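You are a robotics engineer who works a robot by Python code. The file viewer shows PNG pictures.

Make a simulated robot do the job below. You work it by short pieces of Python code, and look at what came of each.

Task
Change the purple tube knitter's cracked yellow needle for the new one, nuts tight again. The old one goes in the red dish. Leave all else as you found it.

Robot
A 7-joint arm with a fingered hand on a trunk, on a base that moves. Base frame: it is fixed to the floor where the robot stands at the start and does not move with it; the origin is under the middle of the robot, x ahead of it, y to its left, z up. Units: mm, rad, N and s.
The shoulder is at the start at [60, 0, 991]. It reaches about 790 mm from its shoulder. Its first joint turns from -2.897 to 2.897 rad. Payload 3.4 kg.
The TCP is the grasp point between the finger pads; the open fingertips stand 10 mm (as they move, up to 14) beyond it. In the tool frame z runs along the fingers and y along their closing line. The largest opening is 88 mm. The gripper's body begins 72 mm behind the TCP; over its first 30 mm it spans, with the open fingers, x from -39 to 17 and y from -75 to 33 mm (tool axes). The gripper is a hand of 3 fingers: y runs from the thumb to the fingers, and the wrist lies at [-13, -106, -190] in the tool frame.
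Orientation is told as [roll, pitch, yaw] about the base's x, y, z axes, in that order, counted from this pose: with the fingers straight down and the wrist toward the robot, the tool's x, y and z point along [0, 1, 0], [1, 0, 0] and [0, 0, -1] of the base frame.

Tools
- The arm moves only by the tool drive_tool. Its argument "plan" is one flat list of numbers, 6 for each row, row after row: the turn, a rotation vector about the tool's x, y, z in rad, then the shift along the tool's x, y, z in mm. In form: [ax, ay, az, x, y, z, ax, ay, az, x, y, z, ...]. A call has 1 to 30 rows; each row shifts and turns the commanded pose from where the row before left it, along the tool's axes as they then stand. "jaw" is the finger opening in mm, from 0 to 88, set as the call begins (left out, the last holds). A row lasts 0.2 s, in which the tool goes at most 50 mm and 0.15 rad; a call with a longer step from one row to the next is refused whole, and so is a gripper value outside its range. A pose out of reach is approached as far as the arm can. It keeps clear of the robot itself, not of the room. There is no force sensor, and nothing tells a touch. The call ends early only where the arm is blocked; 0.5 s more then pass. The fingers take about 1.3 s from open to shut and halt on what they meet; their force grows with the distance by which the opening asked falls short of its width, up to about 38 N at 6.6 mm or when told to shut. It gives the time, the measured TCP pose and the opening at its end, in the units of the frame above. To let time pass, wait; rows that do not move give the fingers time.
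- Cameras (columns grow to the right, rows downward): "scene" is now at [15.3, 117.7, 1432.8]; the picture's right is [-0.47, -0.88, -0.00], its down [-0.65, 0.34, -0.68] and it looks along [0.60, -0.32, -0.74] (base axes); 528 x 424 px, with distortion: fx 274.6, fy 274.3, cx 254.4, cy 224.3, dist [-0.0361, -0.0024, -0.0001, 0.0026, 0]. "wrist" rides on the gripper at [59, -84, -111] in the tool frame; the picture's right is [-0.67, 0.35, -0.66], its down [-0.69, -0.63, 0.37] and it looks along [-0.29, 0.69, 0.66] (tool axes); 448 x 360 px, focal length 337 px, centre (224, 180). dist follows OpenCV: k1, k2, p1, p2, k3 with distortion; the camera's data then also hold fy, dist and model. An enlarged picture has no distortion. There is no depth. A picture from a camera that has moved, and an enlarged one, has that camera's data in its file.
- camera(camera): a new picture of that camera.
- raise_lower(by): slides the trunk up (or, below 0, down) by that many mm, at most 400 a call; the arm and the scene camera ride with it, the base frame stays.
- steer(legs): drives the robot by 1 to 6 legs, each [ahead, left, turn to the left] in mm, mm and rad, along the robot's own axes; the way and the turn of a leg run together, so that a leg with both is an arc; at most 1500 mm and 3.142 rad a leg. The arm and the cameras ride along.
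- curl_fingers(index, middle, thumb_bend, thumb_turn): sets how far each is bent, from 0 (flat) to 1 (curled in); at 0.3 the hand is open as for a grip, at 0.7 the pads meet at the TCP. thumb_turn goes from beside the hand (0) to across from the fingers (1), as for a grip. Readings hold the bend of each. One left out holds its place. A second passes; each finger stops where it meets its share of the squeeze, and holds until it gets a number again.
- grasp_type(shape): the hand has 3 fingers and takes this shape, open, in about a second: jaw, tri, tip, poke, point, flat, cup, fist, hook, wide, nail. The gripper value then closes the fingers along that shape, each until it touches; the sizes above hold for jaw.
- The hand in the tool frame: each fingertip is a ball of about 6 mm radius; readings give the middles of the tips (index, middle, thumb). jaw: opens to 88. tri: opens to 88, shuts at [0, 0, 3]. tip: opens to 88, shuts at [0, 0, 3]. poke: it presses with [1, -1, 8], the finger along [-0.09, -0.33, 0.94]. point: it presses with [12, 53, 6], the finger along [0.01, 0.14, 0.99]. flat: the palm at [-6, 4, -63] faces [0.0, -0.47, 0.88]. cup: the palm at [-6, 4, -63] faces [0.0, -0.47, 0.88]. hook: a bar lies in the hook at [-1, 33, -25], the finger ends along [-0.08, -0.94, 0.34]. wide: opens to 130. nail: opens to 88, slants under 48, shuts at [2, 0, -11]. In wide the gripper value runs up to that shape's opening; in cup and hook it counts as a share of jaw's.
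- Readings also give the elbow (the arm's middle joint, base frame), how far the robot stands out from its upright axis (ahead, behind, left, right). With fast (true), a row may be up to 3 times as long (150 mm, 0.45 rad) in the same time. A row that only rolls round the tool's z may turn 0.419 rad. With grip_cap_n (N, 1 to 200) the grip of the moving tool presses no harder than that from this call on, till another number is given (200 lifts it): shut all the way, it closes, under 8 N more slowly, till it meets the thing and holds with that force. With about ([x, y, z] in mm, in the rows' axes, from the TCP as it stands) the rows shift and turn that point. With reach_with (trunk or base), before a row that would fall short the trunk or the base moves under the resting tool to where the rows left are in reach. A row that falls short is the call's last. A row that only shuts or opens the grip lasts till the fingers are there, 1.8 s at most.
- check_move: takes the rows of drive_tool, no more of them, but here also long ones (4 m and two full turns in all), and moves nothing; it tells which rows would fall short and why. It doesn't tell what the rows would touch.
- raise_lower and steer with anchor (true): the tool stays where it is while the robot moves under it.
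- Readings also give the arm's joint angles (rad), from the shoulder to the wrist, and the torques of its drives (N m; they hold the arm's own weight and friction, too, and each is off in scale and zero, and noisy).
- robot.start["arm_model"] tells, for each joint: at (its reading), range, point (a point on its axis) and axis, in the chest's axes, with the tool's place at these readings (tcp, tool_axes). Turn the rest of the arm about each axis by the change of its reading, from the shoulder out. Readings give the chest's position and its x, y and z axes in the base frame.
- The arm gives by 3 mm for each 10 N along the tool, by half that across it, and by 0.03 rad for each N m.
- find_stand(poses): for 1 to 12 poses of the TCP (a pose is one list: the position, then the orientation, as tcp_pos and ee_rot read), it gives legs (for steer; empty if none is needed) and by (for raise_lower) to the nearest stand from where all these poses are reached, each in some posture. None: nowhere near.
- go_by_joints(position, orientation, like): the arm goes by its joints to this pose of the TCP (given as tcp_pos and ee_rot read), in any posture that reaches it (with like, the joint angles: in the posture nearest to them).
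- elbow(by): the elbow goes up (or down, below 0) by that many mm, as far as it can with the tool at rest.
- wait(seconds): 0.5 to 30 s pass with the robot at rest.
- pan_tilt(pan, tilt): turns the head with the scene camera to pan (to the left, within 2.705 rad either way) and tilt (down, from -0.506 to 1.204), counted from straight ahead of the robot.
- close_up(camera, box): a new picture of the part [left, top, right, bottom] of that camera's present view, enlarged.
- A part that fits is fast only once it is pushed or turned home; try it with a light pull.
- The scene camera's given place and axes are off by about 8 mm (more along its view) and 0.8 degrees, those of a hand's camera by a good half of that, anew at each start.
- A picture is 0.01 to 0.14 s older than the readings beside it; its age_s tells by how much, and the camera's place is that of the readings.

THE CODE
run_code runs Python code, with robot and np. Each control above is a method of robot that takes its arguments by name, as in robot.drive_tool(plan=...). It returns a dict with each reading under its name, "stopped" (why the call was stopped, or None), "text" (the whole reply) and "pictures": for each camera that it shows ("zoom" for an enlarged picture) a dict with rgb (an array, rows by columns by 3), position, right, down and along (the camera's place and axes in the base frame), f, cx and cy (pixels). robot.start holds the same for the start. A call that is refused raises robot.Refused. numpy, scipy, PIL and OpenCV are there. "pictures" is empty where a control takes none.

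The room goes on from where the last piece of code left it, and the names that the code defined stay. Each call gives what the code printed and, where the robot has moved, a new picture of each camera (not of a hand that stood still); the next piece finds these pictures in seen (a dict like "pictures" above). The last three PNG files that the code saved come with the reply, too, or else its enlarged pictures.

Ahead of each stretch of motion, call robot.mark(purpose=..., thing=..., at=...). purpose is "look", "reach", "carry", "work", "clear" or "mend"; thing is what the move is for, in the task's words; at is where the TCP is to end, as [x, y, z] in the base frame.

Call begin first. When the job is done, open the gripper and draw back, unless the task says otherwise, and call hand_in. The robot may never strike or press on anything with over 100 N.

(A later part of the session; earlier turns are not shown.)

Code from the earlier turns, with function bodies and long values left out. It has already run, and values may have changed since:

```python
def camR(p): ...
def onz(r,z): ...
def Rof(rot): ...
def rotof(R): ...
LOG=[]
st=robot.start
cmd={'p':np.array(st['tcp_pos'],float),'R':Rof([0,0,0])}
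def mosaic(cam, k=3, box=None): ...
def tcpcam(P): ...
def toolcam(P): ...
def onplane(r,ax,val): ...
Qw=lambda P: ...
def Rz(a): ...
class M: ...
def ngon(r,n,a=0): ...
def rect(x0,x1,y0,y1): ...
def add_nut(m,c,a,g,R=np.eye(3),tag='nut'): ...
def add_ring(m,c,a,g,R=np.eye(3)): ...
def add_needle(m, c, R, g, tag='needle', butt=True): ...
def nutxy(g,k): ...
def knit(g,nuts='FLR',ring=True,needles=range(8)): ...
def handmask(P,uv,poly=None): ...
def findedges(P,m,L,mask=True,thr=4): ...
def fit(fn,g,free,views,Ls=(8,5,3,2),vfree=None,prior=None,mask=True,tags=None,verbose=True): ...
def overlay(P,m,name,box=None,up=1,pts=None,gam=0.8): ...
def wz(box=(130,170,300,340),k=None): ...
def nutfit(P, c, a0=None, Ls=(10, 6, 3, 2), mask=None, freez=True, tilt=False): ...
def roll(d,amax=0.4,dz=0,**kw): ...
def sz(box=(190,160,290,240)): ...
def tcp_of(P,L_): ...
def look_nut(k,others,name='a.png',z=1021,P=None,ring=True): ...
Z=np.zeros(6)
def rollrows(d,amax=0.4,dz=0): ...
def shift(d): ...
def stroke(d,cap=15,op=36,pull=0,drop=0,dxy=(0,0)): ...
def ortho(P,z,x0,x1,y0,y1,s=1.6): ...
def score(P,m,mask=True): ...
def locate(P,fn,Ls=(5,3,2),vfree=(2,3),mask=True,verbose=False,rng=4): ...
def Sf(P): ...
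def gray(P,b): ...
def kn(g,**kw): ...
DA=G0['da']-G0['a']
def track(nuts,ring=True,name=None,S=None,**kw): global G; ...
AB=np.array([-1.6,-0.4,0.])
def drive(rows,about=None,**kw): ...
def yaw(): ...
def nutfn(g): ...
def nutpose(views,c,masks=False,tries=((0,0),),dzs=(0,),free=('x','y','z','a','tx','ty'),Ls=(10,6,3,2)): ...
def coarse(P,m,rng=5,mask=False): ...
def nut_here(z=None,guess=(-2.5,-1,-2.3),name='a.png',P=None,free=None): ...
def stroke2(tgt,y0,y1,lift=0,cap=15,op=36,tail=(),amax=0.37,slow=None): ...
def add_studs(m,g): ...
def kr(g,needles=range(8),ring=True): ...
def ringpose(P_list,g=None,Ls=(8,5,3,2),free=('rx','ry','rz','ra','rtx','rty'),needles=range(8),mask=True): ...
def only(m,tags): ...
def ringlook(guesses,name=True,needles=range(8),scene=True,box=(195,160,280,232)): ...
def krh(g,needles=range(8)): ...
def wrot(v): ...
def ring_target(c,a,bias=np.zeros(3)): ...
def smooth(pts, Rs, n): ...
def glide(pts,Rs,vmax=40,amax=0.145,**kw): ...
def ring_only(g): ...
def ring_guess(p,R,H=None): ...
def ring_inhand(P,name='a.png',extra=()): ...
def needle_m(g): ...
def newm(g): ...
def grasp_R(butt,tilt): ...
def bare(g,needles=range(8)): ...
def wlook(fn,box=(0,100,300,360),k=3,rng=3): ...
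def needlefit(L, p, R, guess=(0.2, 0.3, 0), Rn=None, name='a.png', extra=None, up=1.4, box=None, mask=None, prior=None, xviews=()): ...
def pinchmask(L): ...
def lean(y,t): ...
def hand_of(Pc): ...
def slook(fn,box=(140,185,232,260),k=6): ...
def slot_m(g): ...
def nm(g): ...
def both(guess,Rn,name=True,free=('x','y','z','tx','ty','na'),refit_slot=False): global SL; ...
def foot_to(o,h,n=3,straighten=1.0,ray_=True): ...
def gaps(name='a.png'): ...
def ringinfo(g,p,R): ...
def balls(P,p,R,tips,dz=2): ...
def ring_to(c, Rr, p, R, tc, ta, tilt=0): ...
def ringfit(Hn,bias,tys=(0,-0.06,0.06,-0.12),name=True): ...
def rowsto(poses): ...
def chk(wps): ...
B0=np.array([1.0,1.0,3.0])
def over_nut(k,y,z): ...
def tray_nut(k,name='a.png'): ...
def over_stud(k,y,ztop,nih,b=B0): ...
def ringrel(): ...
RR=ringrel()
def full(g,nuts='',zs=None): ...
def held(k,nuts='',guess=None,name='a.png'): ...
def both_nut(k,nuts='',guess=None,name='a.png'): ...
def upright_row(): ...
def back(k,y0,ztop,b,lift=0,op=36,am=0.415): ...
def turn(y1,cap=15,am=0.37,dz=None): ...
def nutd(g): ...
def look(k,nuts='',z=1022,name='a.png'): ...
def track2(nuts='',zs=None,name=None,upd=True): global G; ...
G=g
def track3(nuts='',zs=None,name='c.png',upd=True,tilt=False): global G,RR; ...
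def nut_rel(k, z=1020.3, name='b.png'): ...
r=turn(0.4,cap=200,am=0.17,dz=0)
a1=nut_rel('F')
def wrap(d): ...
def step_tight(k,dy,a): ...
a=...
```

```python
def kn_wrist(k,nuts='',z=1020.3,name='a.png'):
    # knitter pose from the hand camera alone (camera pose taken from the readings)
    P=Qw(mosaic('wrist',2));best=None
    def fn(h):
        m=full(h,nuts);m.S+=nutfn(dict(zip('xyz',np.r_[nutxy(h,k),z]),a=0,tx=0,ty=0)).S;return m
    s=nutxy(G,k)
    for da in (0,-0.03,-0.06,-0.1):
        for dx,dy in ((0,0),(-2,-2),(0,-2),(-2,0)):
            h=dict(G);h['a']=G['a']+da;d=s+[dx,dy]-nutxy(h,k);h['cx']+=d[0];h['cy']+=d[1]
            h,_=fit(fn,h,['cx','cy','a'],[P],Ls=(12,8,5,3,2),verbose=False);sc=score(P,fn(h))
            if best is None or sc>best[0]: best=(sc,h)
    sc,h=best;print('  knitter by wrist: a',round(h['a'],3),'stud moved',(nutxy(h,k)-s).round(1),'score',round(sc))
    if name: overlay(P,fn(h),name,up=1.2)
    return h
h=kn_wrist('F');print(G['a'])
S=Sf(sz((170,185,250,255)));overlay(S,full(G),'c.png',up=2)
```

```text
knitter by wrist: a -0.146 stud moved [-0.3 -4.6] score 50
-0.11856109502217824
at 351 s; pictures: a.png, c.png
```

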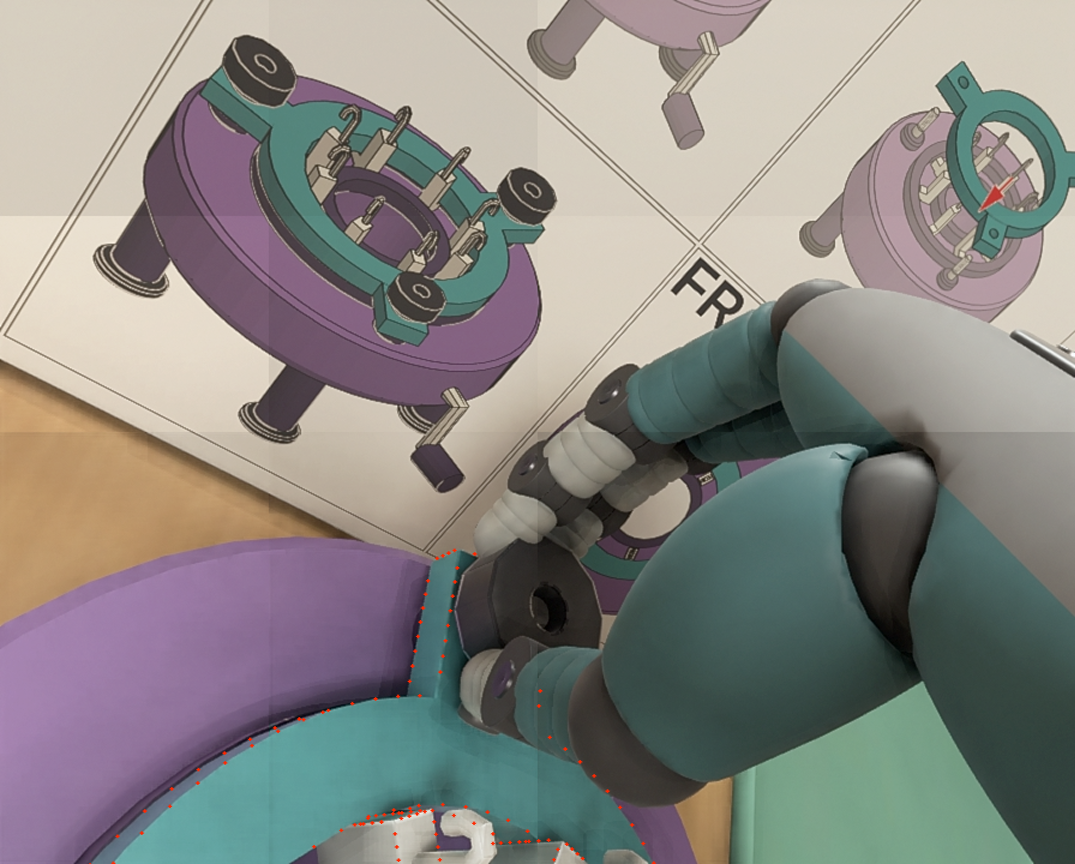

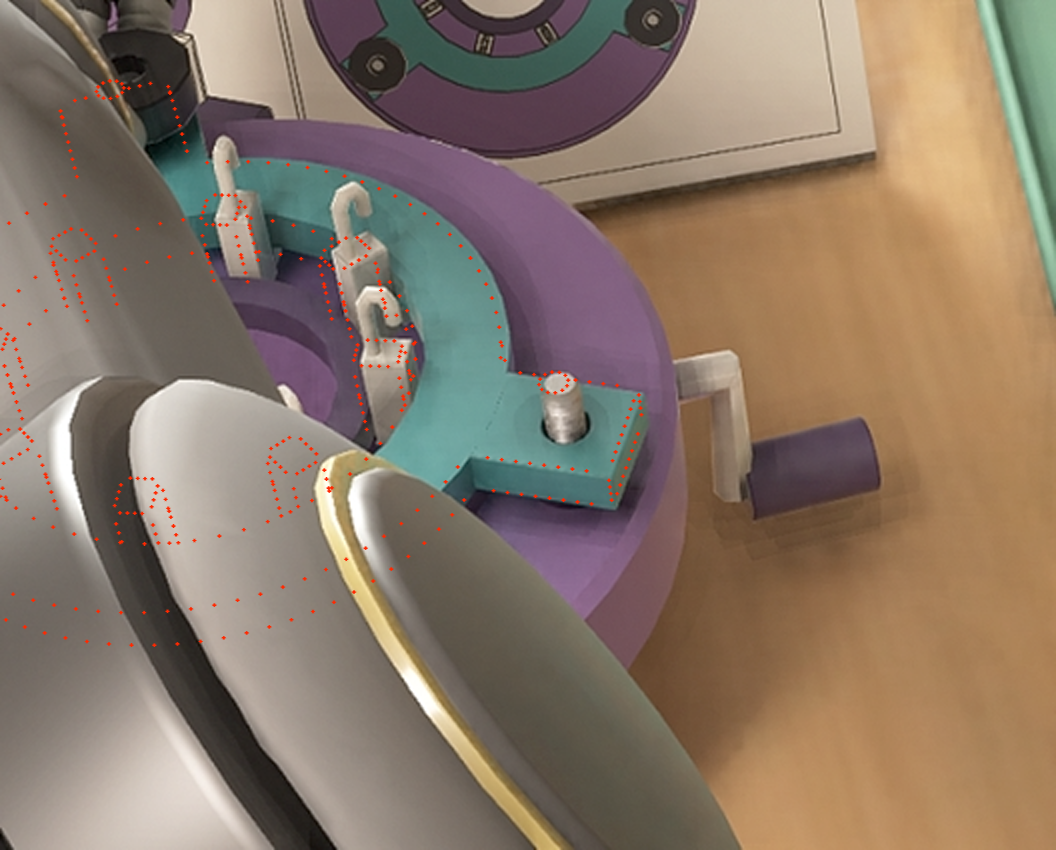

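```python
s=nutxy(G,'F')+[-0.2,-3.3];tgt=np.r_[s,1020.3-2.3]-np.array([2.2,1.7,1.8])
d=tgt-(cmd['p']+cmd['R']@AB)+[0,0,11]
rows=[Z,shift(d)]+rollrows(0.9-yaw(),0.415)+[np.r_[0,0,0,0,0,11]]
r=drive(rows,about=AB,jaw=33)
G['a']=G['a']-0.028;d=s-nutxy(G,'F');G['cx']+=d[0];G['cy']+=d[1]
h=track3('F',dict(F=1020.3))
o=look('F',z=1020.3);print('nut angle on knitter',(o['a']-G['a'])%(np.pi/6))
```

```text
t 353.3 stop None tcp [616.5, -103.9, 1017.2] rot [-0.007, 0.002, 0.906] gap 34.1 | cmd [ 614.3 -105.2 1016.2] [0.0, 0.0, 0.9] chest z 1060.6
 knitter 540.41 -93.71 -0.1482 score 491 moved 0.48 -0.31 -0.0017 | ring rel {'dx': -0.353, 'dy': -0.007, 'da': -0.001} {'rz': 1005.2, 'rtx': 0.0, 'rty': 0.0}
  reg 146 tcp-cmd [2.97 1.87 2.2 ] reg-raw [1.7 1.6 0.5] | nut z 1020.52 off [-0.04  0.14] angle 0.039 score 84 in tool [-1.64 -0.98 -2.1 ]
nut angle on knitter 0.1872096758415127
at 353 s; pictures: scene, wrist, c.png, a.png, b.png
```

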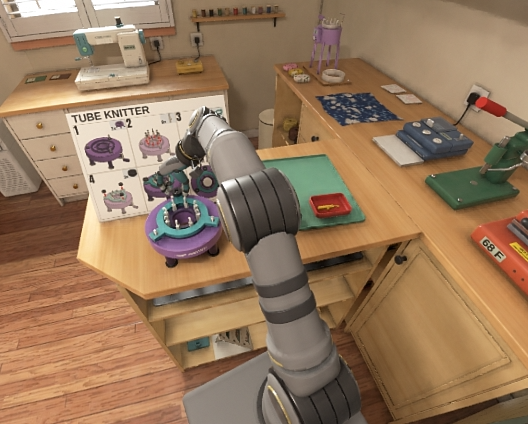

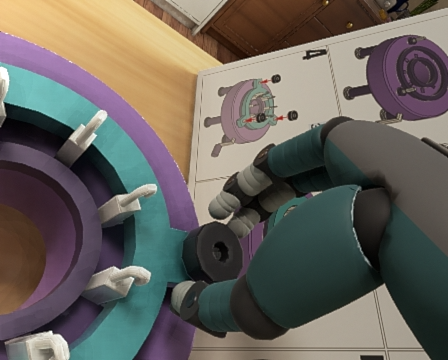

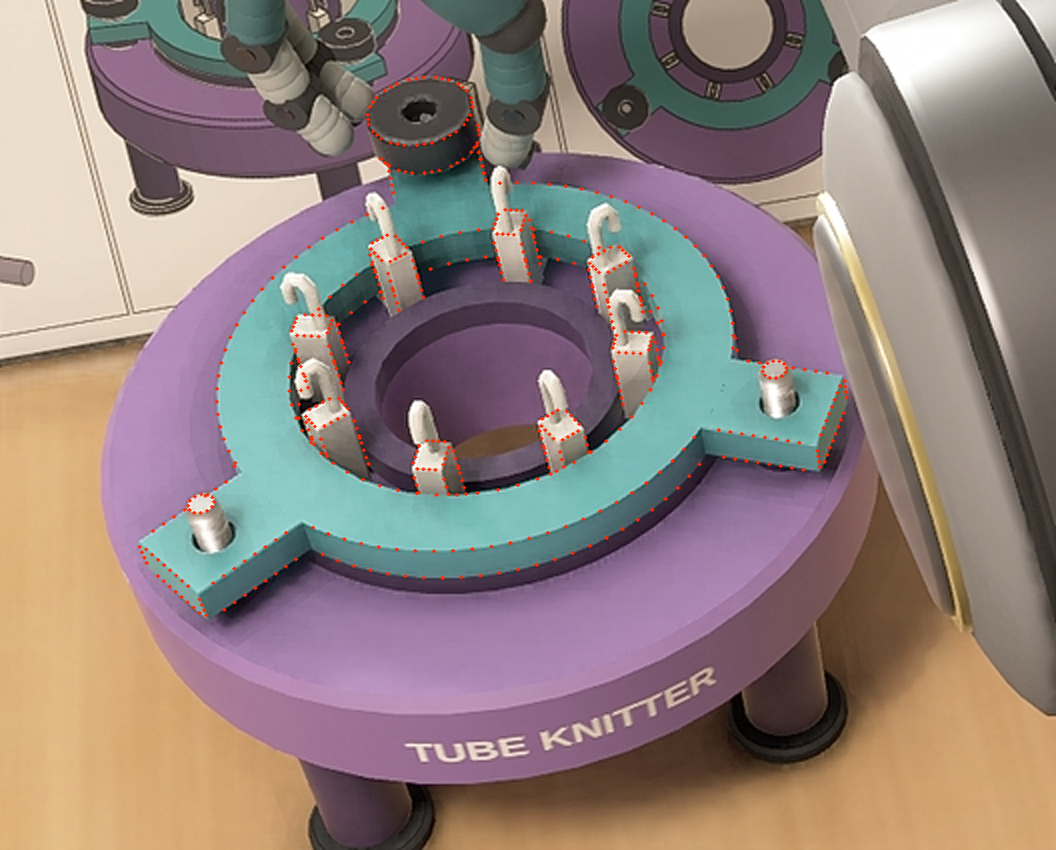

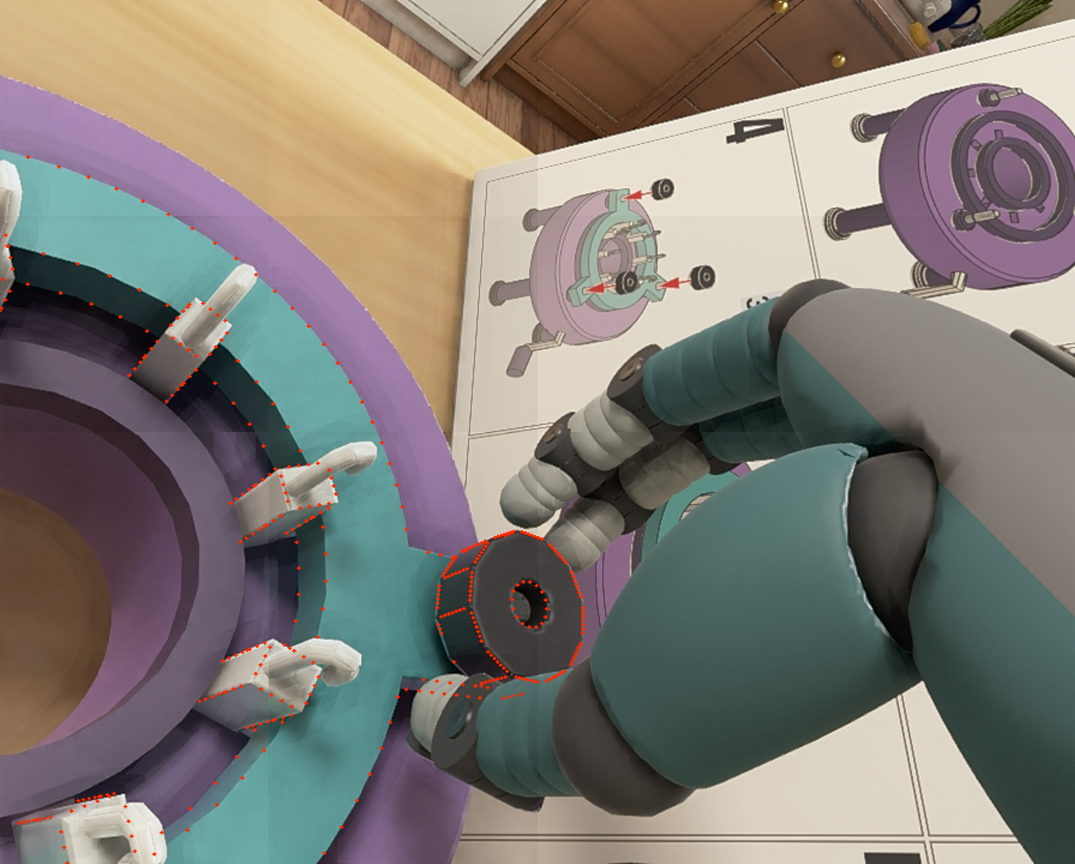

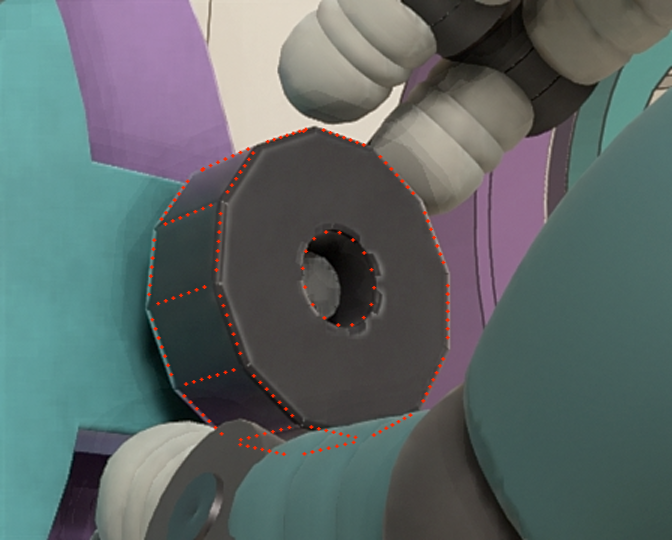

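```python
a0=o['a'];k0=G['a']
r=turn(0.5,cap=200,am=0.14,dz=0);print(r['fingertips'],r['joint torques'])
a1=nut_rel('F');h=track3('F',dict(F=1020.3),upd=True,name=None);o=look('F',z=1020.3)
print('nut turned',wrap(a1-a0),'knitter',G['a']-k0,'nut angle on knitter',(o['a']-G['a'])%(np.pi/6))
```

```text
t 355.1 stop None tcp [614.3, -102.4, 1016.9] rot [0.0, -0.006, 0.51] gap 14.8 | cmd [ 614.9 -105.  1016.2] [-0.0, 0.0, 0.5] chest z 1061.7
[[6.9, 10.7, 3.3], [-9.7, 17.6, 3.1], [-3.1, -14.9, 2.5]] [1.88, -11.93, -2.78, -6.59, 0.09, -1.67, 0.04]
  hand yaw 0.509 nut angle 0.47 score 55
 knitter 541.43 -94.41 -0.158 score 456 moved 1.02 -0.7 -0.0098 | ring rel {'dx': -0.508, 'dy': 0.009, 'da': -0.001} {'rz': 1005.2, 'rtx': 0.0, 'rty': 0.0}
  reg 113 tcp-cmd [1.43 3.29 1.04] reg-raw [ 1.1  0.2 -0.4] | nut z 1020.21 off [0.04 0.23] angle 0.486 score 62 in tool [-5.5  -0.11 -2.96]
nut turned -0.09273042728188313 knitter -0.009758520960101519 nut angle on knitter 0.12060343051440225
at 355 s; pictures: scene, wrist, a.png, b.png
```

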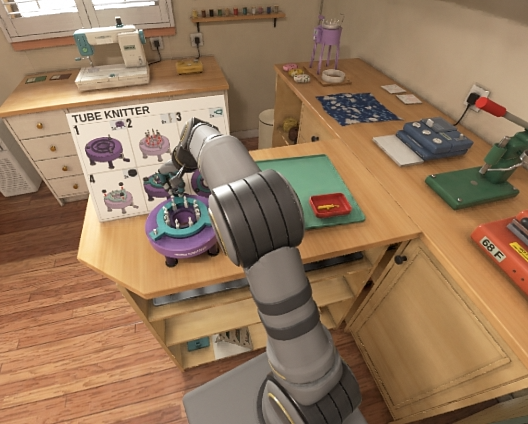

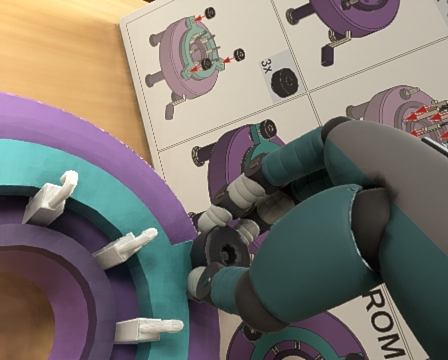

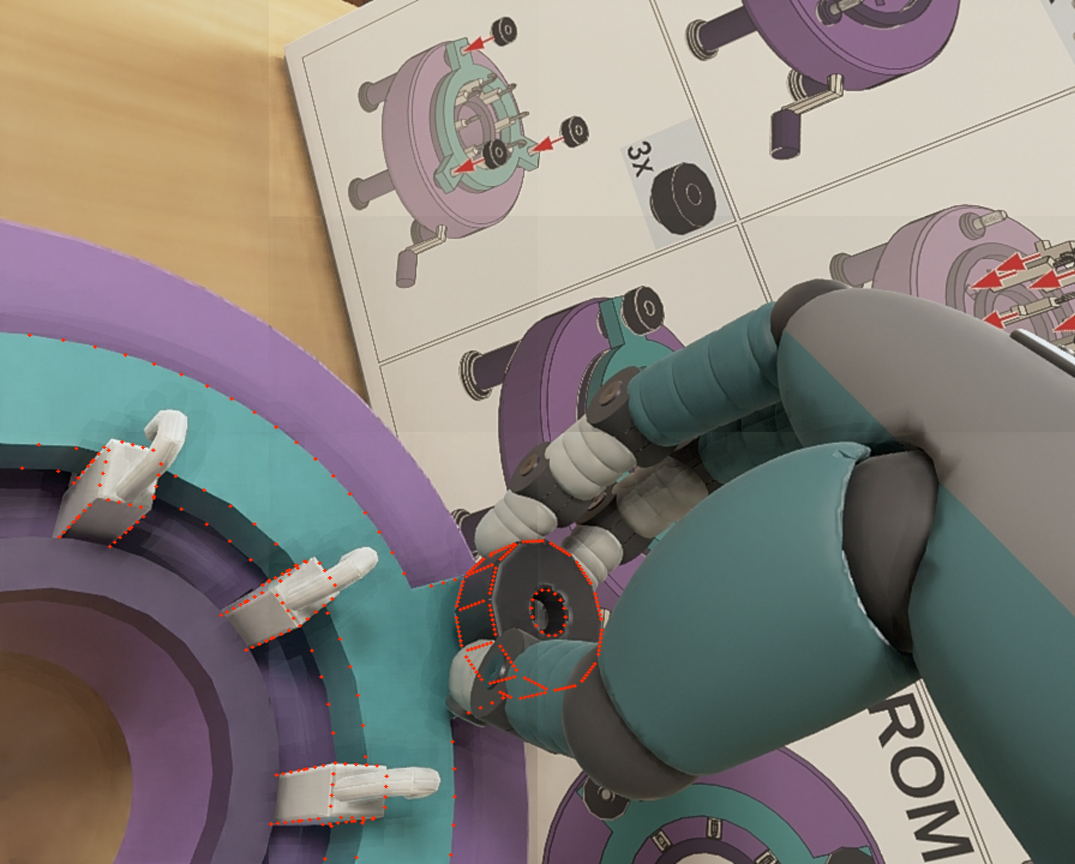

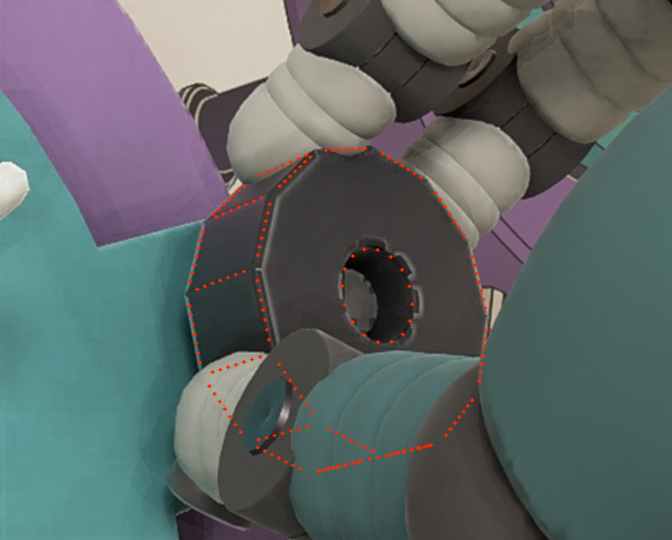

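```python
k0=G['a']
a2,d=step_tight('F',-0.17,a1)
h=track3('F',dict(F=1020.3),upd=True,name=None);o=look('F',z=1020.3)
print('knitter',G['a']-k0,'nut angle on knitter',(o['a']-G['a'])%(np.pi/6))
```

```text
t 356.1 stop None tcp [616.5, -104.0, 1016.7] rot [-0.002, -0.001, 0.341] gap 13.6 | cmd [ 615.1 -104.9 1016.2] [-0.0, 0.0, 0.33] chest z 1061.7
  hand yaw 0.341 nut angle 0.321 score 60
  nut turned -0.149 of -0.17 [[4.8, 10.9, 3.4], [-12.2, 15.8, 2.9], [-3.1, -14.9, 2.5]] tau7 [-0.11, -1.12, 0.11]
 knitter 541.95 -94.58 -0.1706 score 430 moved 0.52 -0.16 -0.0126 | ring rel {'dx': -0.457, 'dy': 0.081, 'da': -0.0} {'rz': 1005.2, 'rtx': 0.0, 'rty': 0.0}
  reg 98 tcp-cmd [2.34 2.77 1.04] reg-raw [2.1 0.5 0.4] | nut z 1020.11 off [0.11 0.31] angle 0.325 score 57 in tool [-5.75 -0.09 -2.86]
knitter -0.012593027064521117 nut angle on knitter 0.4954589658415194
at 356 s; pictures: scene, wrist, a.png, b.png
```

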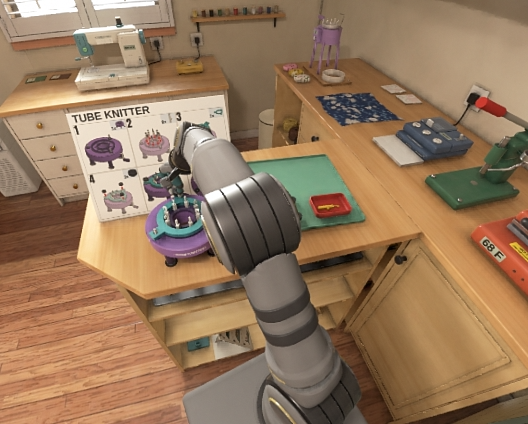

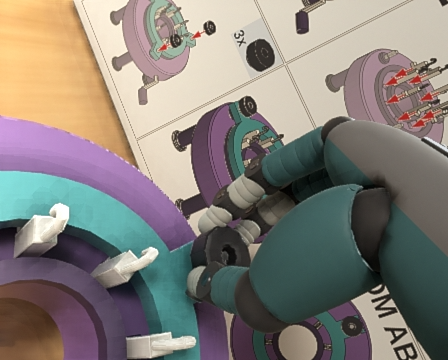

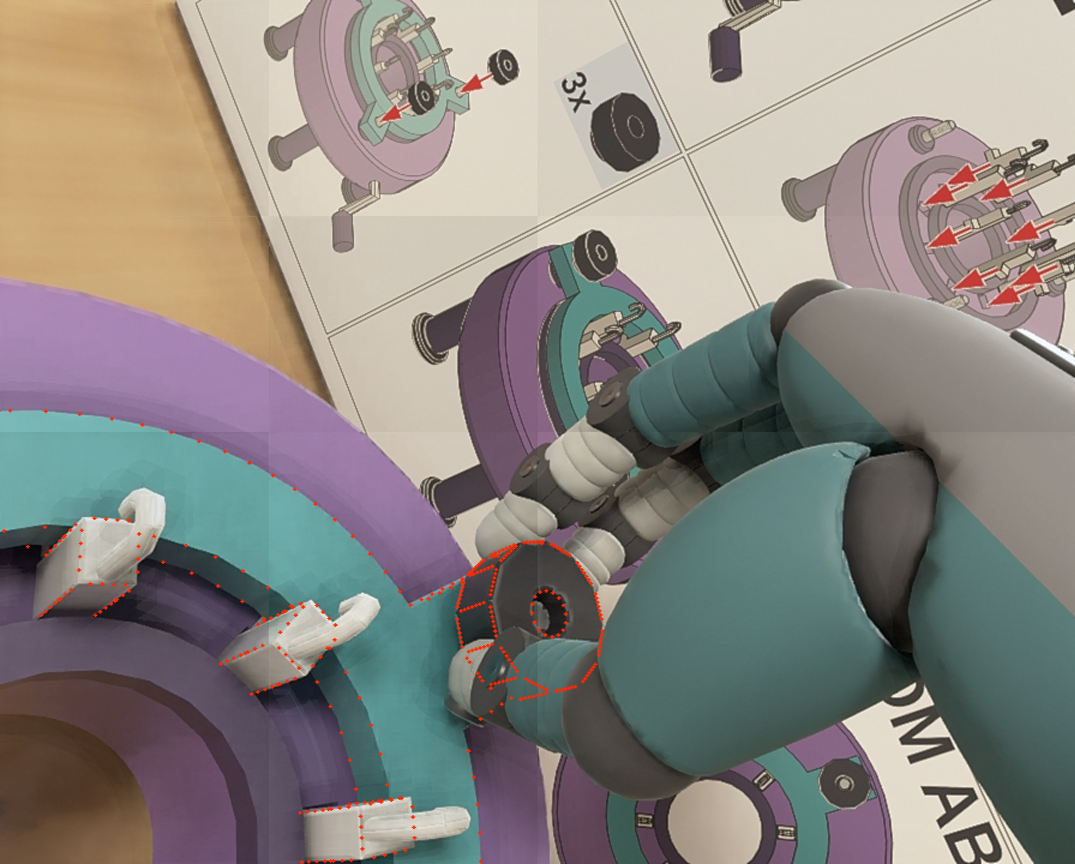

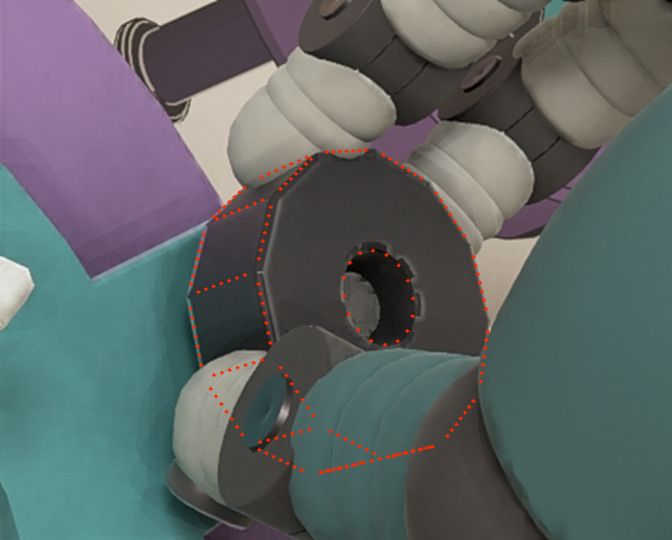

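```python
print([ (l['t'],l['joint torques'][6]) for l in LOG[-40:]])
a=a2
for i in range(2):
    k0=G['a'];a,d=step_tight('F',-0.2,a)
    h=kn_wrist('F');h3=track3('F',dict(F=1020.3),upd=False,name=None)
    print('  on knitter',round(d-(h['a']-k0),3));G.update(cx=h['cx'],cy=h['cy'],a=h['a'])
    if d-(h['a']-k0)>-0.08: break
```

```text
[(272.8, 0.06), (274.1, -0.03), (275.2, 0.07), (276.1, 0.12), (277.3, 0.1), (278.5, 0.08), (279.9, 0.1), (281.1, 0.01), (282.8, -0.1), (284.0, -0.09), (285.6, 0.03), (288.1, 0.0), (289.2, 0.0), (290.6, 0.05), (293.4, 0.0), (294.5, 0.02), (295.4, 0.05), (297.9, -0.09), (301.5, 0.02), (304.2, -0.11), (307.6, 0.04), (310.9, -0.1), (314.5, 0.01), (317.3, -0.23), (320.6, -0.01), (323.3, -0.13), (326.6, 0.0), (329.6, -0.15), (332.9, -0.02), (335.8, -0.12), (339.2, 0.0), (342.1, -0.15), (345.5, 0.05), (347.5, 0.0), (348.6, 0.07), (349.5, 0.06), (350.5, 0.06), (353.3, 0.01), (355.1, 0.04), (356.1, 0.11)]
t 357.1 stop None tcp [617.5, -101.9, 1016.9] rot [-0.004, -0.008, 0.137] gap 13.6 | cmd [ 615.5 -104.9 1016.2] [-0.0, 0.0, 0.13] chest z 1062.4
  hand yaw 0.138 nut angle 0.078 score 49
  nut turned -0.243 of -0.2 [[5.7, 11.6, 1.8], [-13.7, 15.3, 3.7], [0.2, -13.4, 2.3]] tau7 [-0.09, -0.52, 0.17]
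  knitter by wrist: a -0.203 stud moved [ 0.3 -2.8] score 78
 knitter 541.85 -95.31 -0.1931 score 337 moved -0.1 -0.74 -0.0225 | ring rel {'dx': -0.157, 'dy': 0.302, 'da': 0.002} {'rz': 1005.2, 'rtx': 0.0, 'rty': 0.0}
  on knitter -0.211
t 358.1 stop None tcp [617.2, -106.1, 1018.5] rot [0.002, -0.009, -0.07] gap 6.6 | cmd [ 615.8 -105.  1016.2] [-0.0, 0.0, -0.07] chest z 1060.9
  hand yaw -0.069 nut angle 0.236 score 31
  nut turned -0.366 of -0.2 [[3.5, 7.3, 2.5], [-9.0, 6.3, 0.7], [7.2, 4.2, -3.3]] tau7 [0.03, 0.86, 0.03]
  knitter by wrist: a -0.215 stud moved [-0.5 -0.8] score 18
 knitter 542.83 -93.39 -0.1778 score 78 moved 0.07 1.46 0.025 | ring rel {'dx': -4.841, 'dy': -0.127, 'da': -0.004} {'rz': 1005.2, 'rtx': 0.0, 'rty': 0.0}
  on knitter -0.354
at 359 s; pictures: scene, wrist, b.png, a.png
```

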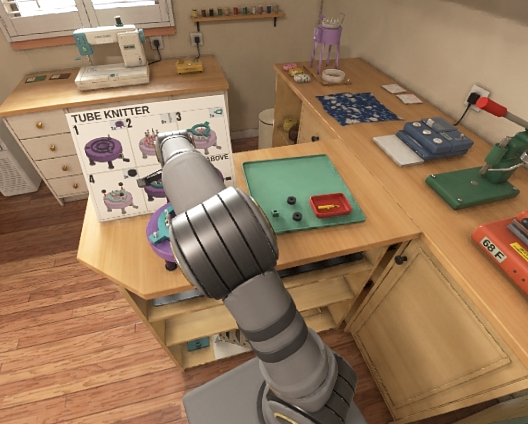

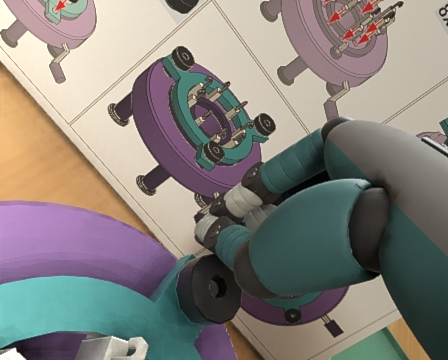

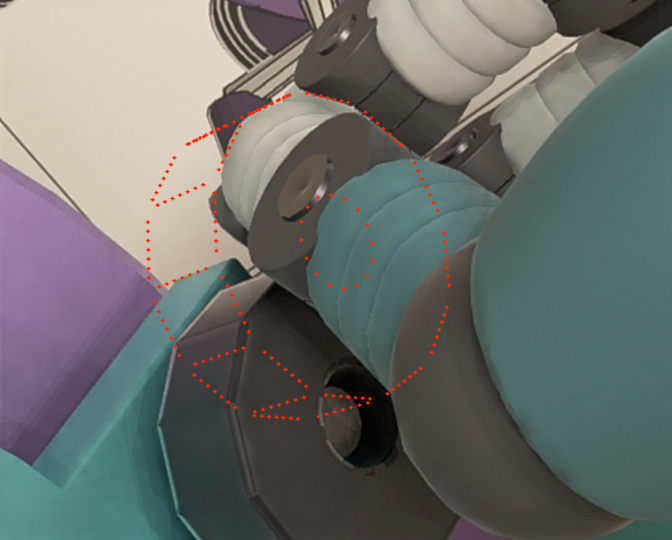

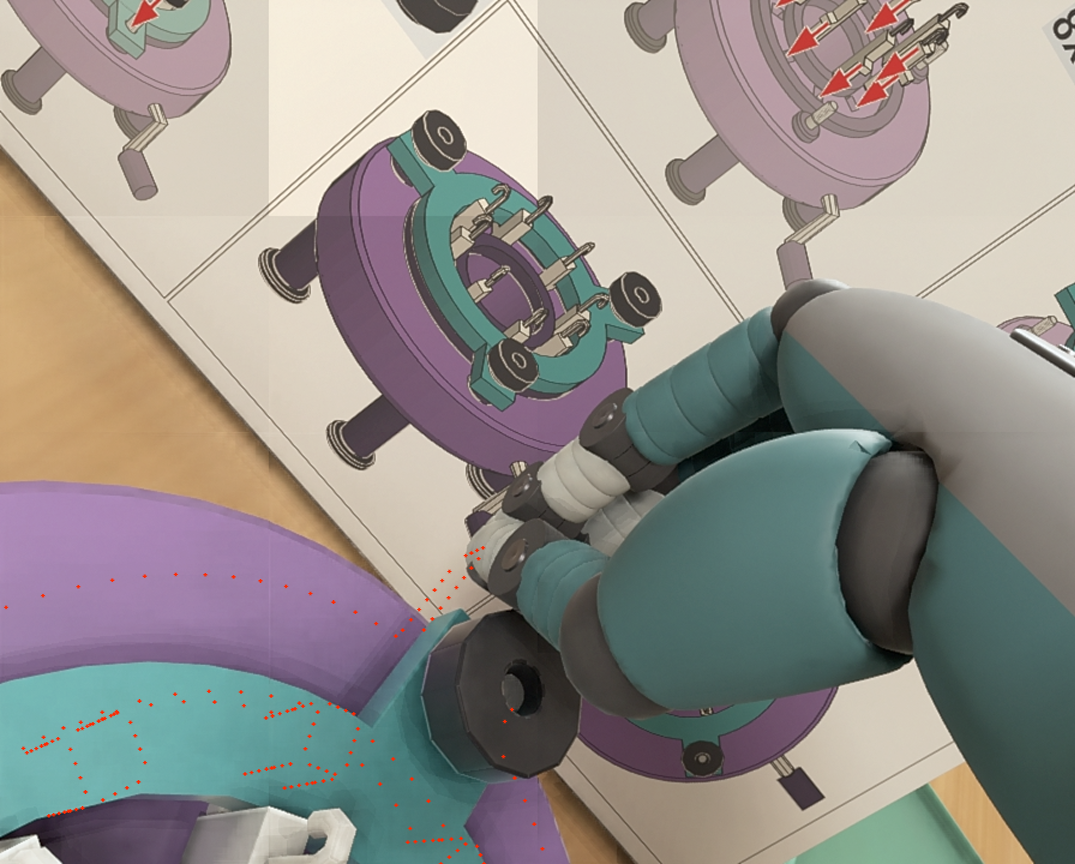

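```python
robot.mark(purpose='mend',thing='nut',at=[617,-106,1050])
print(st['fingertips'])
P=Qw(mosaic('wrist',2));p,R=hand_of(P)
# nut's top centre picked in the picture
uv=np.array([521,688])/1.2;d=camR(P)@np.array([(uv[0]-P['cx'])/P['f'],(uv[1]-P['cy'])/P['f'],1]);c=onz((P['position'],d),1020.2);print('nut',c,'in tool',R.T@(c-p))
def fnF(h):
    m=full(h,'');m.S+=nutfn(dict(zip('xyz',np.r_[nutxy(h,'F'),1020.2]),a=0,tx=0,ty=0)).S;return m
S=Sf(sz((130,190,230,275)));res=[]
for a in np.arange(-0.45,-0.1,0.03):
    h=dict(G);h['a']=a;d=c[:2]-nutxy(h,'F');h['cx']+=d[0];h['cy']+=d[1]
    h,_=fit(fnF,h,['cx','cy','a'],[P],Ls=(12,8,5,3,2),verbose=False,mask=False);res.append((score(P,fnF(h),False),h))
res.sort(key=lambda x:-x[0])
for sc,h in res[:3]: print(round(sc),h['cx'],h['cy'],h['a'])
h=res[0][1];overlay(P,fnF(h),'a.png',up=1.2);overlay(S,fnF(h),'b.png',up=2)
```

```text
[[3.5, 7.3, 2.5], [-9.0, 6.3, 0.7], [7.2, 4.2, -3.3]]
nut [ 603.42 -111.55 1020.2 ] in tool [ -6.89 -15.37  -2.34]
47 526.9532486101344 -95.00316666132092 -0.2121265001847476
47 526.9537105870698 -95.00439097089335 -0.21211486294839452
47 526.9386496689925 -94.98825045582976 -0.21233203558071143
at 359 s; pictures: a.png, b.png
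```

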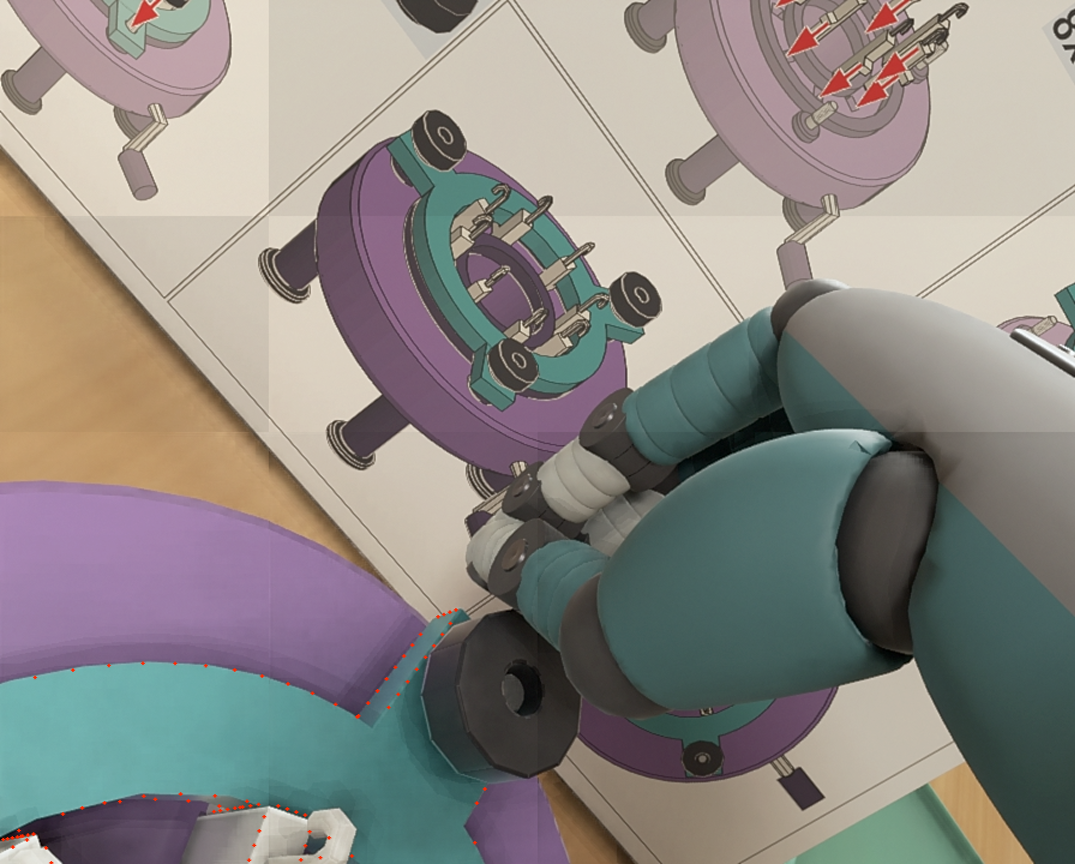

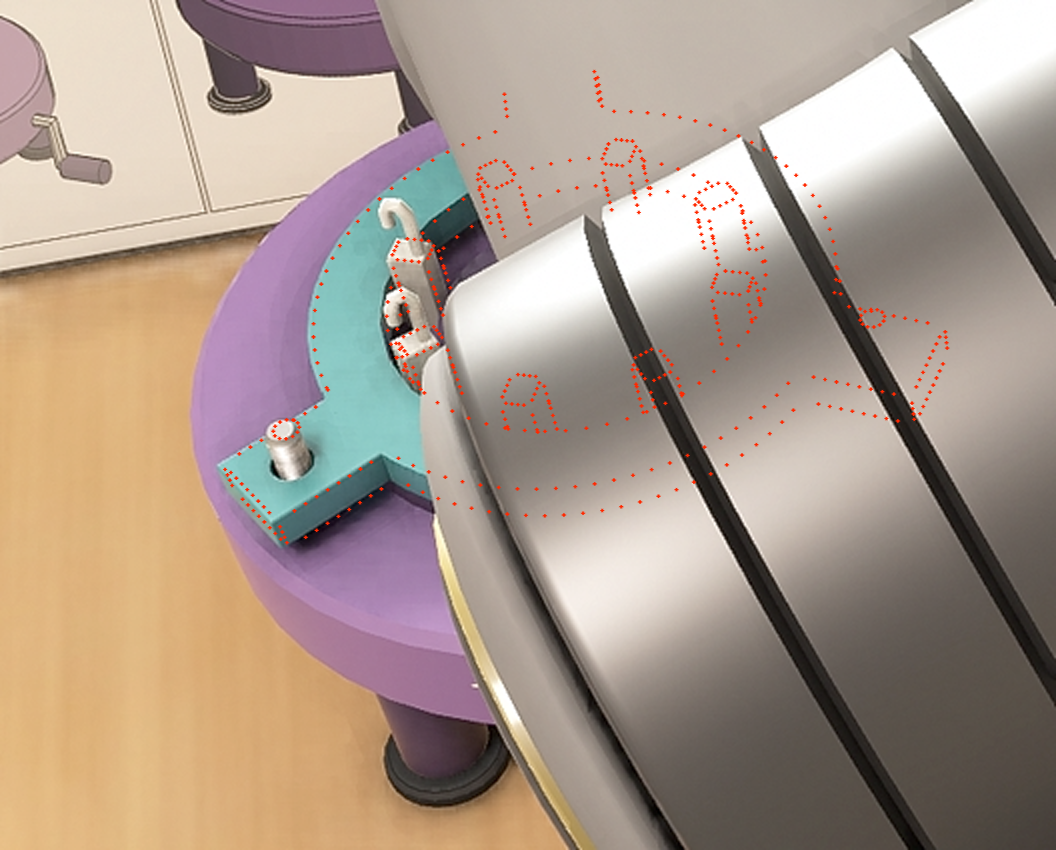

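```python
G.update(cx=h['cx'],cy=h['cy'],a=h['a'])
for l in LOG[:75]:
    ft=l['fingertips']
    print(l['t'],np.round(l['tcp_pos']).astype(int).tolist(),l['ee_rot'][2],'gap',l['finger_gap'],'x',[f[0] for f in ft],'y',[f[1] for f in ft],'tau',l['joint torques'][6])
```

```text
1.8 [256, -289, 1158] 0.001 gap 87.7 x [4.4, -9.5, 0.5] y [49.1, 49.6, -49.8] tau 0.02
4.3 [422, -151, 1126] -0.298 gap 43.7 x [4.4, -8.8, -0.2] y [27.6, 28.6, -28.8] tau -0.01
5.8 [465, -158, 1086] -1.0 gap 43.6 x [4.4, -8.8, -0.2] y [27.6, 28.6, -28.8] tau 0.05
7.6 [486, -161, 1060] -1.804 gap 43.6 x [4.4, -8.8, -0.2] y [27.6, 28.6, -28.8] tau 0.05
8.9 [494, -158, 1018] -1.901 gap 37.7 x [4.9, -9.0, -0.6] y [25.3, 24.7, -24.8] tau 0.02
10.5 [494, -158, 1018] -1.899 gap 17.5 x [5.2, -10.7, 0.2] y [17.0, 15.1, -13.7] tau 0.01
11.9 [493, -158, 1018] -1.452 gap 16.4 x [4.9, -8.7, 2.4] y [14.0, 15.5, -16.1] tau -0.04
13.6 [491, -157, 1018] 0.298 gap 15.9 x [4.9, -7.4, 0.7] y [14.0, 16.1, -15.1] tau -0.16
16.9 [492, -158, 1019] -1.901 gap 37.1 x [5.2, -8.5, 0.4] y [23.7, 24.3, -23.9] tau 0.06
19.9 [492, -158, 1017] 0.303 gap 20.8 x [5.8, -10.3, 1.4] y [15.9, 15.7, -15.9] tau -0.09
23.1 [493, -160, 1018] -1.899 gap 35.5 x [5.2, -9.2, -0.7] y [24.4, 24.0, -25.6] tau 0.02
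26.1 [491, -160, 1019] 0.298 gap 18.8 x [6.2, -9.7, 0.4] y [15.6, 14.9, -16.9] tau 0.03
29.6 [492, -159, 1018] -1.899 gap 35.1 x [5.8, -9.6, -0.2] y [24.7, 24.0, -25.1] tau 0.01
32.7 [491, -158, 1019] 0.3 gap 18.1 x [5.4, -10.2, -0.4] y [15.9, 14.1, -16.1] tau 0.01
35.9 [493, -159, 1018] -1.896 gap 34.8 x [4.8, -9.9, 0.3] y [23.7, 25.0, -24.9] tau 0.07
38.9 [493, -158, 1018] 0.297 gap 18.2 x [4.9, -10.5, 1.4] y [14.8, 14.5, -17.8] tau -0.04
42.2 [493, -158, 1020] -1.898 gap 35.1 x [4.7, -10.7, -0.3] y [23.7, 24.4, -25.0] tau 0.05
44.8 [494, -160, 1021] 0.303 gap 17.1 x [5.1, -10.8, 0.2] y [13.3, 13.1, -18.4] tau -0.01
47.9 [492, -159, 1020] -1.9 gap 35.6 x [5.6, -10.4, 0.0] y [23.6, 22.8, -24.8] tau 0.08
51.1 [492, -159, 1021] 0.302 gap 17.1 x [4.2, -10.6, -0.3] y [15.6, 13.8, -17.3] tau 0.03
54.5 [493, -158, 1021] -1.901 gap 33.8 x [5.1, -9.4, -0.2] y [24.4, 24.5, -24.7] tau 0.05
57.3 [491, -158, 1020] 0.3 gap 17.5 x [6.0, -10.4, 0.8] y [15.7, 15.1, -16.5] tau -0.04
60.5 [492, -159, 1022] -1.9 gap 34.3 x [5.2, -8.5, -0.5] y [23.7, 24.6, -25.1] tau 0.06
63.2 [492, -158, 1023] 0.304 gap 18.2 x [4.2, -8.7, 0.9] y [14.2, 15.3, -16.0] tau -0.12
67.3 [480, -399, 929] -0.598 gap 18.1 x [4.2, -9.0, 0.5] y [14.2, 16.5, -16.5] tau 0.04
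68.2 [479, -400, 917] -0.598 gap 18.1 x [4.2, -9.0, 0.5] y [14.2, 16.5, -16.5] tau -0.01
69.5 [479, -400, 916] -0.598 gap 37.8 x [5.1, -9.8, -0.3] y [24.8, 25.1, -25.8] tau 0.04
72.7 [613, -96, 1042] -1.549 gap 37.8 x [5.1, -9.8, -0.3] y [24.8, 25.1, -25.8] tau 0.05
73.7 [615, -99, 1017] -1.549 gap 37.8 x [5.1, -9.8, -0.3] y [24.8, 25.1, -25.8] tau 0.02
77.2 [614, -99, 1017] 0.95 gap 15.3 x [7.0, -11.3, 0.7] y [13.2, 15.3, -15.6] tau -0.17
80.7 [618, -99, 1019] -1.551 gap 37.0 x [5.1, -9.3, -0.7] y [24.0, 24.1, -24.3] tau 0.03
83.7 [616, -98, 1019] 0.953 gap 18.4 x [6.5, -9.0, 2.2] y [12.9, 13.7, -18.0] tau -0.1
87.4 [617, -100, 1019] -1.551 gap 34.6 x [5.6, -9.0, 1.0] y [23.8, 23.7, -25.5] tau 0.01
90.5 [615, -96, 1020] 0.95 gap 19.4 x [5.5, -8.3, 1.4] y [14.7, 12.9, -16.6] tau -0.08
94.0 [618, -100, 1020] -1.55 gap 35.4 x [5.1, -8.7, -0.4] y [23.0, 23.8, -25.2] tau 0.04
96.7 [613, -98, 1021] 0.948 gap 18.9 x [5.8, -8.9, 2.1] y [14.7, 15.3, -16.2] tau -0.08
100.4 [616, -100, 1020] -1.55 gap 35.4 x [5.6, -8.3, -0.1] y [24.6, 23.5, -25.1] tau 0.02
103.1 [614, -97, 1020] 0.953 gap 18.9 x [6.2, -8.7, 2.7] y [12.8, 13.4, -17.7] tau -0.12
106.6 [617, -100, 1021] -1.547 gap 36.0 x [4.7, -9.0, -0.4] y [23.8, 24.0, -24.8] tau 0.07
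109.7 [615, -97, 1020] 0.95 gap 18.5 x [4.4, -9.8, 2.7] y [13.8, 15.3, -16.8] tau -0.08
113.3 [618, -100, 1022] -1.548 gap 35.5 x [6.3, -9.0, 0.7] y [23.8, 23.9, -25.6] tau 0.05
116.0 [615, -98, 1022] 0.947 gap 18.1 x [4.9, -8.3, 2.1] y [13.5, 13.7, -16.9] tau -0.14
119.5 [618, -100, 1023] -1.544 gap 36.1 x [5.4, -7.7, 0.3] y [24.1, 23.7, -24.7] tau 0.03
122.6 [615, -97, 1025] 0.954 gap 19.0 x [5.0, -9.2, -0.6] y [13.1, 15.3, -16.3] tau -0.13
123.9 [613, -98, 1056] 0.952 gap 19.3 x [5.7, -8.6, -0.6] y [12.1, 14.8, -16.3] tau 0.06
127.7 [588, -348, 927] -0.693 gap 19.1 x [5.7, -8.6, 0.2] y [12.1, 14.8, -17.2] tau 0.06
128.4 [588, -348, 917] -0.693 gap 19.1 x [5.7, -8.6, 0.2] y [12.1, 14.8, -17.2] tau 0.03
129.8 [589, -348, 917] -0.693 gap 36.9 x [4.4, -9.2, 0.2] y [25.4, 25.2, -26.1] tau 0.04
133.6 [504, -24, 1042] -0.199 gap 37.8 x [4.9, -9.2, 0.2] y [24.9, 25.2, -26.1] tau 0.0
134.7 [504, -24, 1018] -0.199 gap 37.8 x [4.9, -9.2, 0.2] y [24.9, 25.2, -26.1] tau 0.07
137.7 [500, -26, 1018] 1.798 gap 16.8 x [1.8, -11.4, 2.7] y [14.9, 13.9, -14.3] tau -0.13
140.9 [504, -23, 1018] -0.219 gap 36.8 x [4.5, -10.1, -0.3] y [24.3, 24.7, -24.3] tau 0.07
143.7 [501, -25, 1018] 1.8 gap 19.6 x [4.8, -9.9, 2.1] y [13.2, 15.1, -17.0] tau -0.05
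146.9 [506, -22, 1018] -0.219 gap 35.6 x [4.9, -8.8, 0.1] y [23.3, 23.6, -24.9] tau 0.05
150.0 [501, -24, 1018] 1.8 gap 18.1 x [4.7, -10.1, 2.5] y [13.7, 14.9, -16.8] tau -0.16
153.2 [506, -23, 1017] -0.219 gap 36.4 x [4.5, -8.7, -0.4] y [23.7, 23.6, -24.8] tau 0.03
156.4 [502, -24, 1018] 1.797 gap 18.4 x [4.6, -9.6, 0.6] y [12.7, 15.5, -16.7] tau -0.13
159.5 [505, -22, 1020] -0.219 gap 35.8 x [4.8, -9.0, -0.4] y [23.8, 24.7, -25.7] tau 0.02
162.7 [502, -25, 1019] 1.797 gap 19.1 x [5.6, -8.9, 1.0] y [13.4, 15.1, -16.5] tau -0.12
166.1 [506, -22, 1019] -0.221 gap 34.9 x [5.3, -8.9, 0.3] y [23.5, 24.6, -24.9] tau 0.07
168.9 [503, -24, 1019] 1.796 gap 18.8 x [5.5, -9.4, 0.9] y [15.3, 16.3, -16.5] tau -0.01
172.2 [507, -22, 1021] -0.223 gap 35.0 x [4.5, -9.9, 0.2] y [23.2, 23.5, -24.3] tau 0.06
175.3 [504, -22, 1019] 1.794 gap 19.5 x [4.9, -9.9, 2.3] y [13.3, 13.8, -16.4] tau -0.12
178.4 [507, -20, 1020] -0.222 gap 35.2 x [5.1, -10.2, -0.7] y [24.1, 24.2, -24.7] tau 0.03
181.0 [504, -24, 1020] 1.796 gap 20.2 x [6.1, -9.7, 2.2] y [15.2, 14.8, -15.5] tau -0.11
184.2 [507, -20, 1020] -0.224 gap 35.4 x [4.0, -9.4, 0.3] y [23.2, 23.4, -25.5] tau 0.06
187.2 [506, -22, 1020] 1.795 gap 18.2 x [6.2, -10.3, 0.1] y [13.5, 14.1, -16.7] tau -0.1
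190.8 [510, -20, 1020] -0.223 gap 34.1 x [5.0, -9.5, -0.2] y [23.7, 23.5, -25.3] tau 0.06
193.5 [507, -22, 1023] 1.796 gap 18.6 x [5.1, -8.7, 0.5] y [14.2, 15.7, -15.7] tau -0.09
199.6 [545, -421, 929] -0.599 gap 18.6 x [4.4, -8.7, 0.5] y [13.6, 15.7, -16.5] tau 0.08
200.5 [546, -421, 917] -0.599 gap 18.6 x [4.4, -8.7, 0.5] y [13.6, 15.7, -16.5] tau 0.0
201.9 [546, -421, 917] -0.599 gap 37.2 x [5.3, -8.1, 0.1] y [25.0, 24.3, -26.7] tau 0.03
205.6 [497, -154, 1031] -0.623 gap 37.3 x [5.3, -8.1, 0.1] y [25.0, 24.3, -26.7] tau -0.01
206.4 [496, -156, 1005] -0.623 gap 37.3 x [5.3, -8.1, 0.1] y [25.0, 24.3, -26.7] tau 0.07
208.6 [497, -155, 1015] -0.625 gap 14.0 x [4.9, -7.4, -0.4] y [14.9, 15.0, -16.2] tau 0.04
at 359 s; pictures: none, as the robot has not moved
```

```python
robot.mark(purpose='clear',thing='nut',at=[619,-112,1046])
r=drive([shift([0.5,0,8]),shift([0.5,-3,18])])
yp=0.3;tg=over_nut('L',yp,938)+[0,0,-1.5]
robot.mark(purpose='reach',thing='nut',at=[float(x) for x in over_nut('L',yp,918)+B0])
p0=cmd['p'].copy()
r=glide([p0+[-6,-50,12],tg+[14,70,70],tg],[0.0,0.24,yp],vmax=44,jaw=38)
cn,gn,p,R=tray_nut('L')
h=track3('F',dict(F=1020.3))
```

```text
t 360.4 stop None tcp [617.3, -106.4, 1044.0] rot [-0.001, -0.005, -0.066] gap 0.3 | cmd [ 616.8 -108.  1042.2] [-0.0, 0.0, -0.07] chest z 1060.8
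t 363.0 stop None tcp [541.0, -421.9, 937.8] rot [-0.003, 0.003, 0.3] gap 35.5 | cmd [ 541.2 -421.4  933.5] [0.0, 0.0, 0.3] chest z 1059.1
 nut {'x': 540.888, 'y': -424.179, 'z': 920.2, 'a': 0.132, 'tx': 0.0, 'ty': 0.0} score 38
 nut {'x': 541.042, 'y': -424.262, 'z': 919.952, 'a': 0.127, 'tx': 0.0, 'ty': 0.0} score 39
  tcp [ 540.8  -422.26  937.93] -cmd [-0.42 -0.89  4.43] nut in tool [-1.79 -0.46 17.74]
 knitter 528.43 -93.26 -0.2167 score 507 moved 1.47 1.74 -0.0046 | ring rel {'dx': -0.268, 'dy': 0.11, 'da': 0.0} {'rz': 1005.2, 'rtx': 0.0, 'rty': 0.0}
at 363 s; pictures: scene, wrist, a.png, c.png
```

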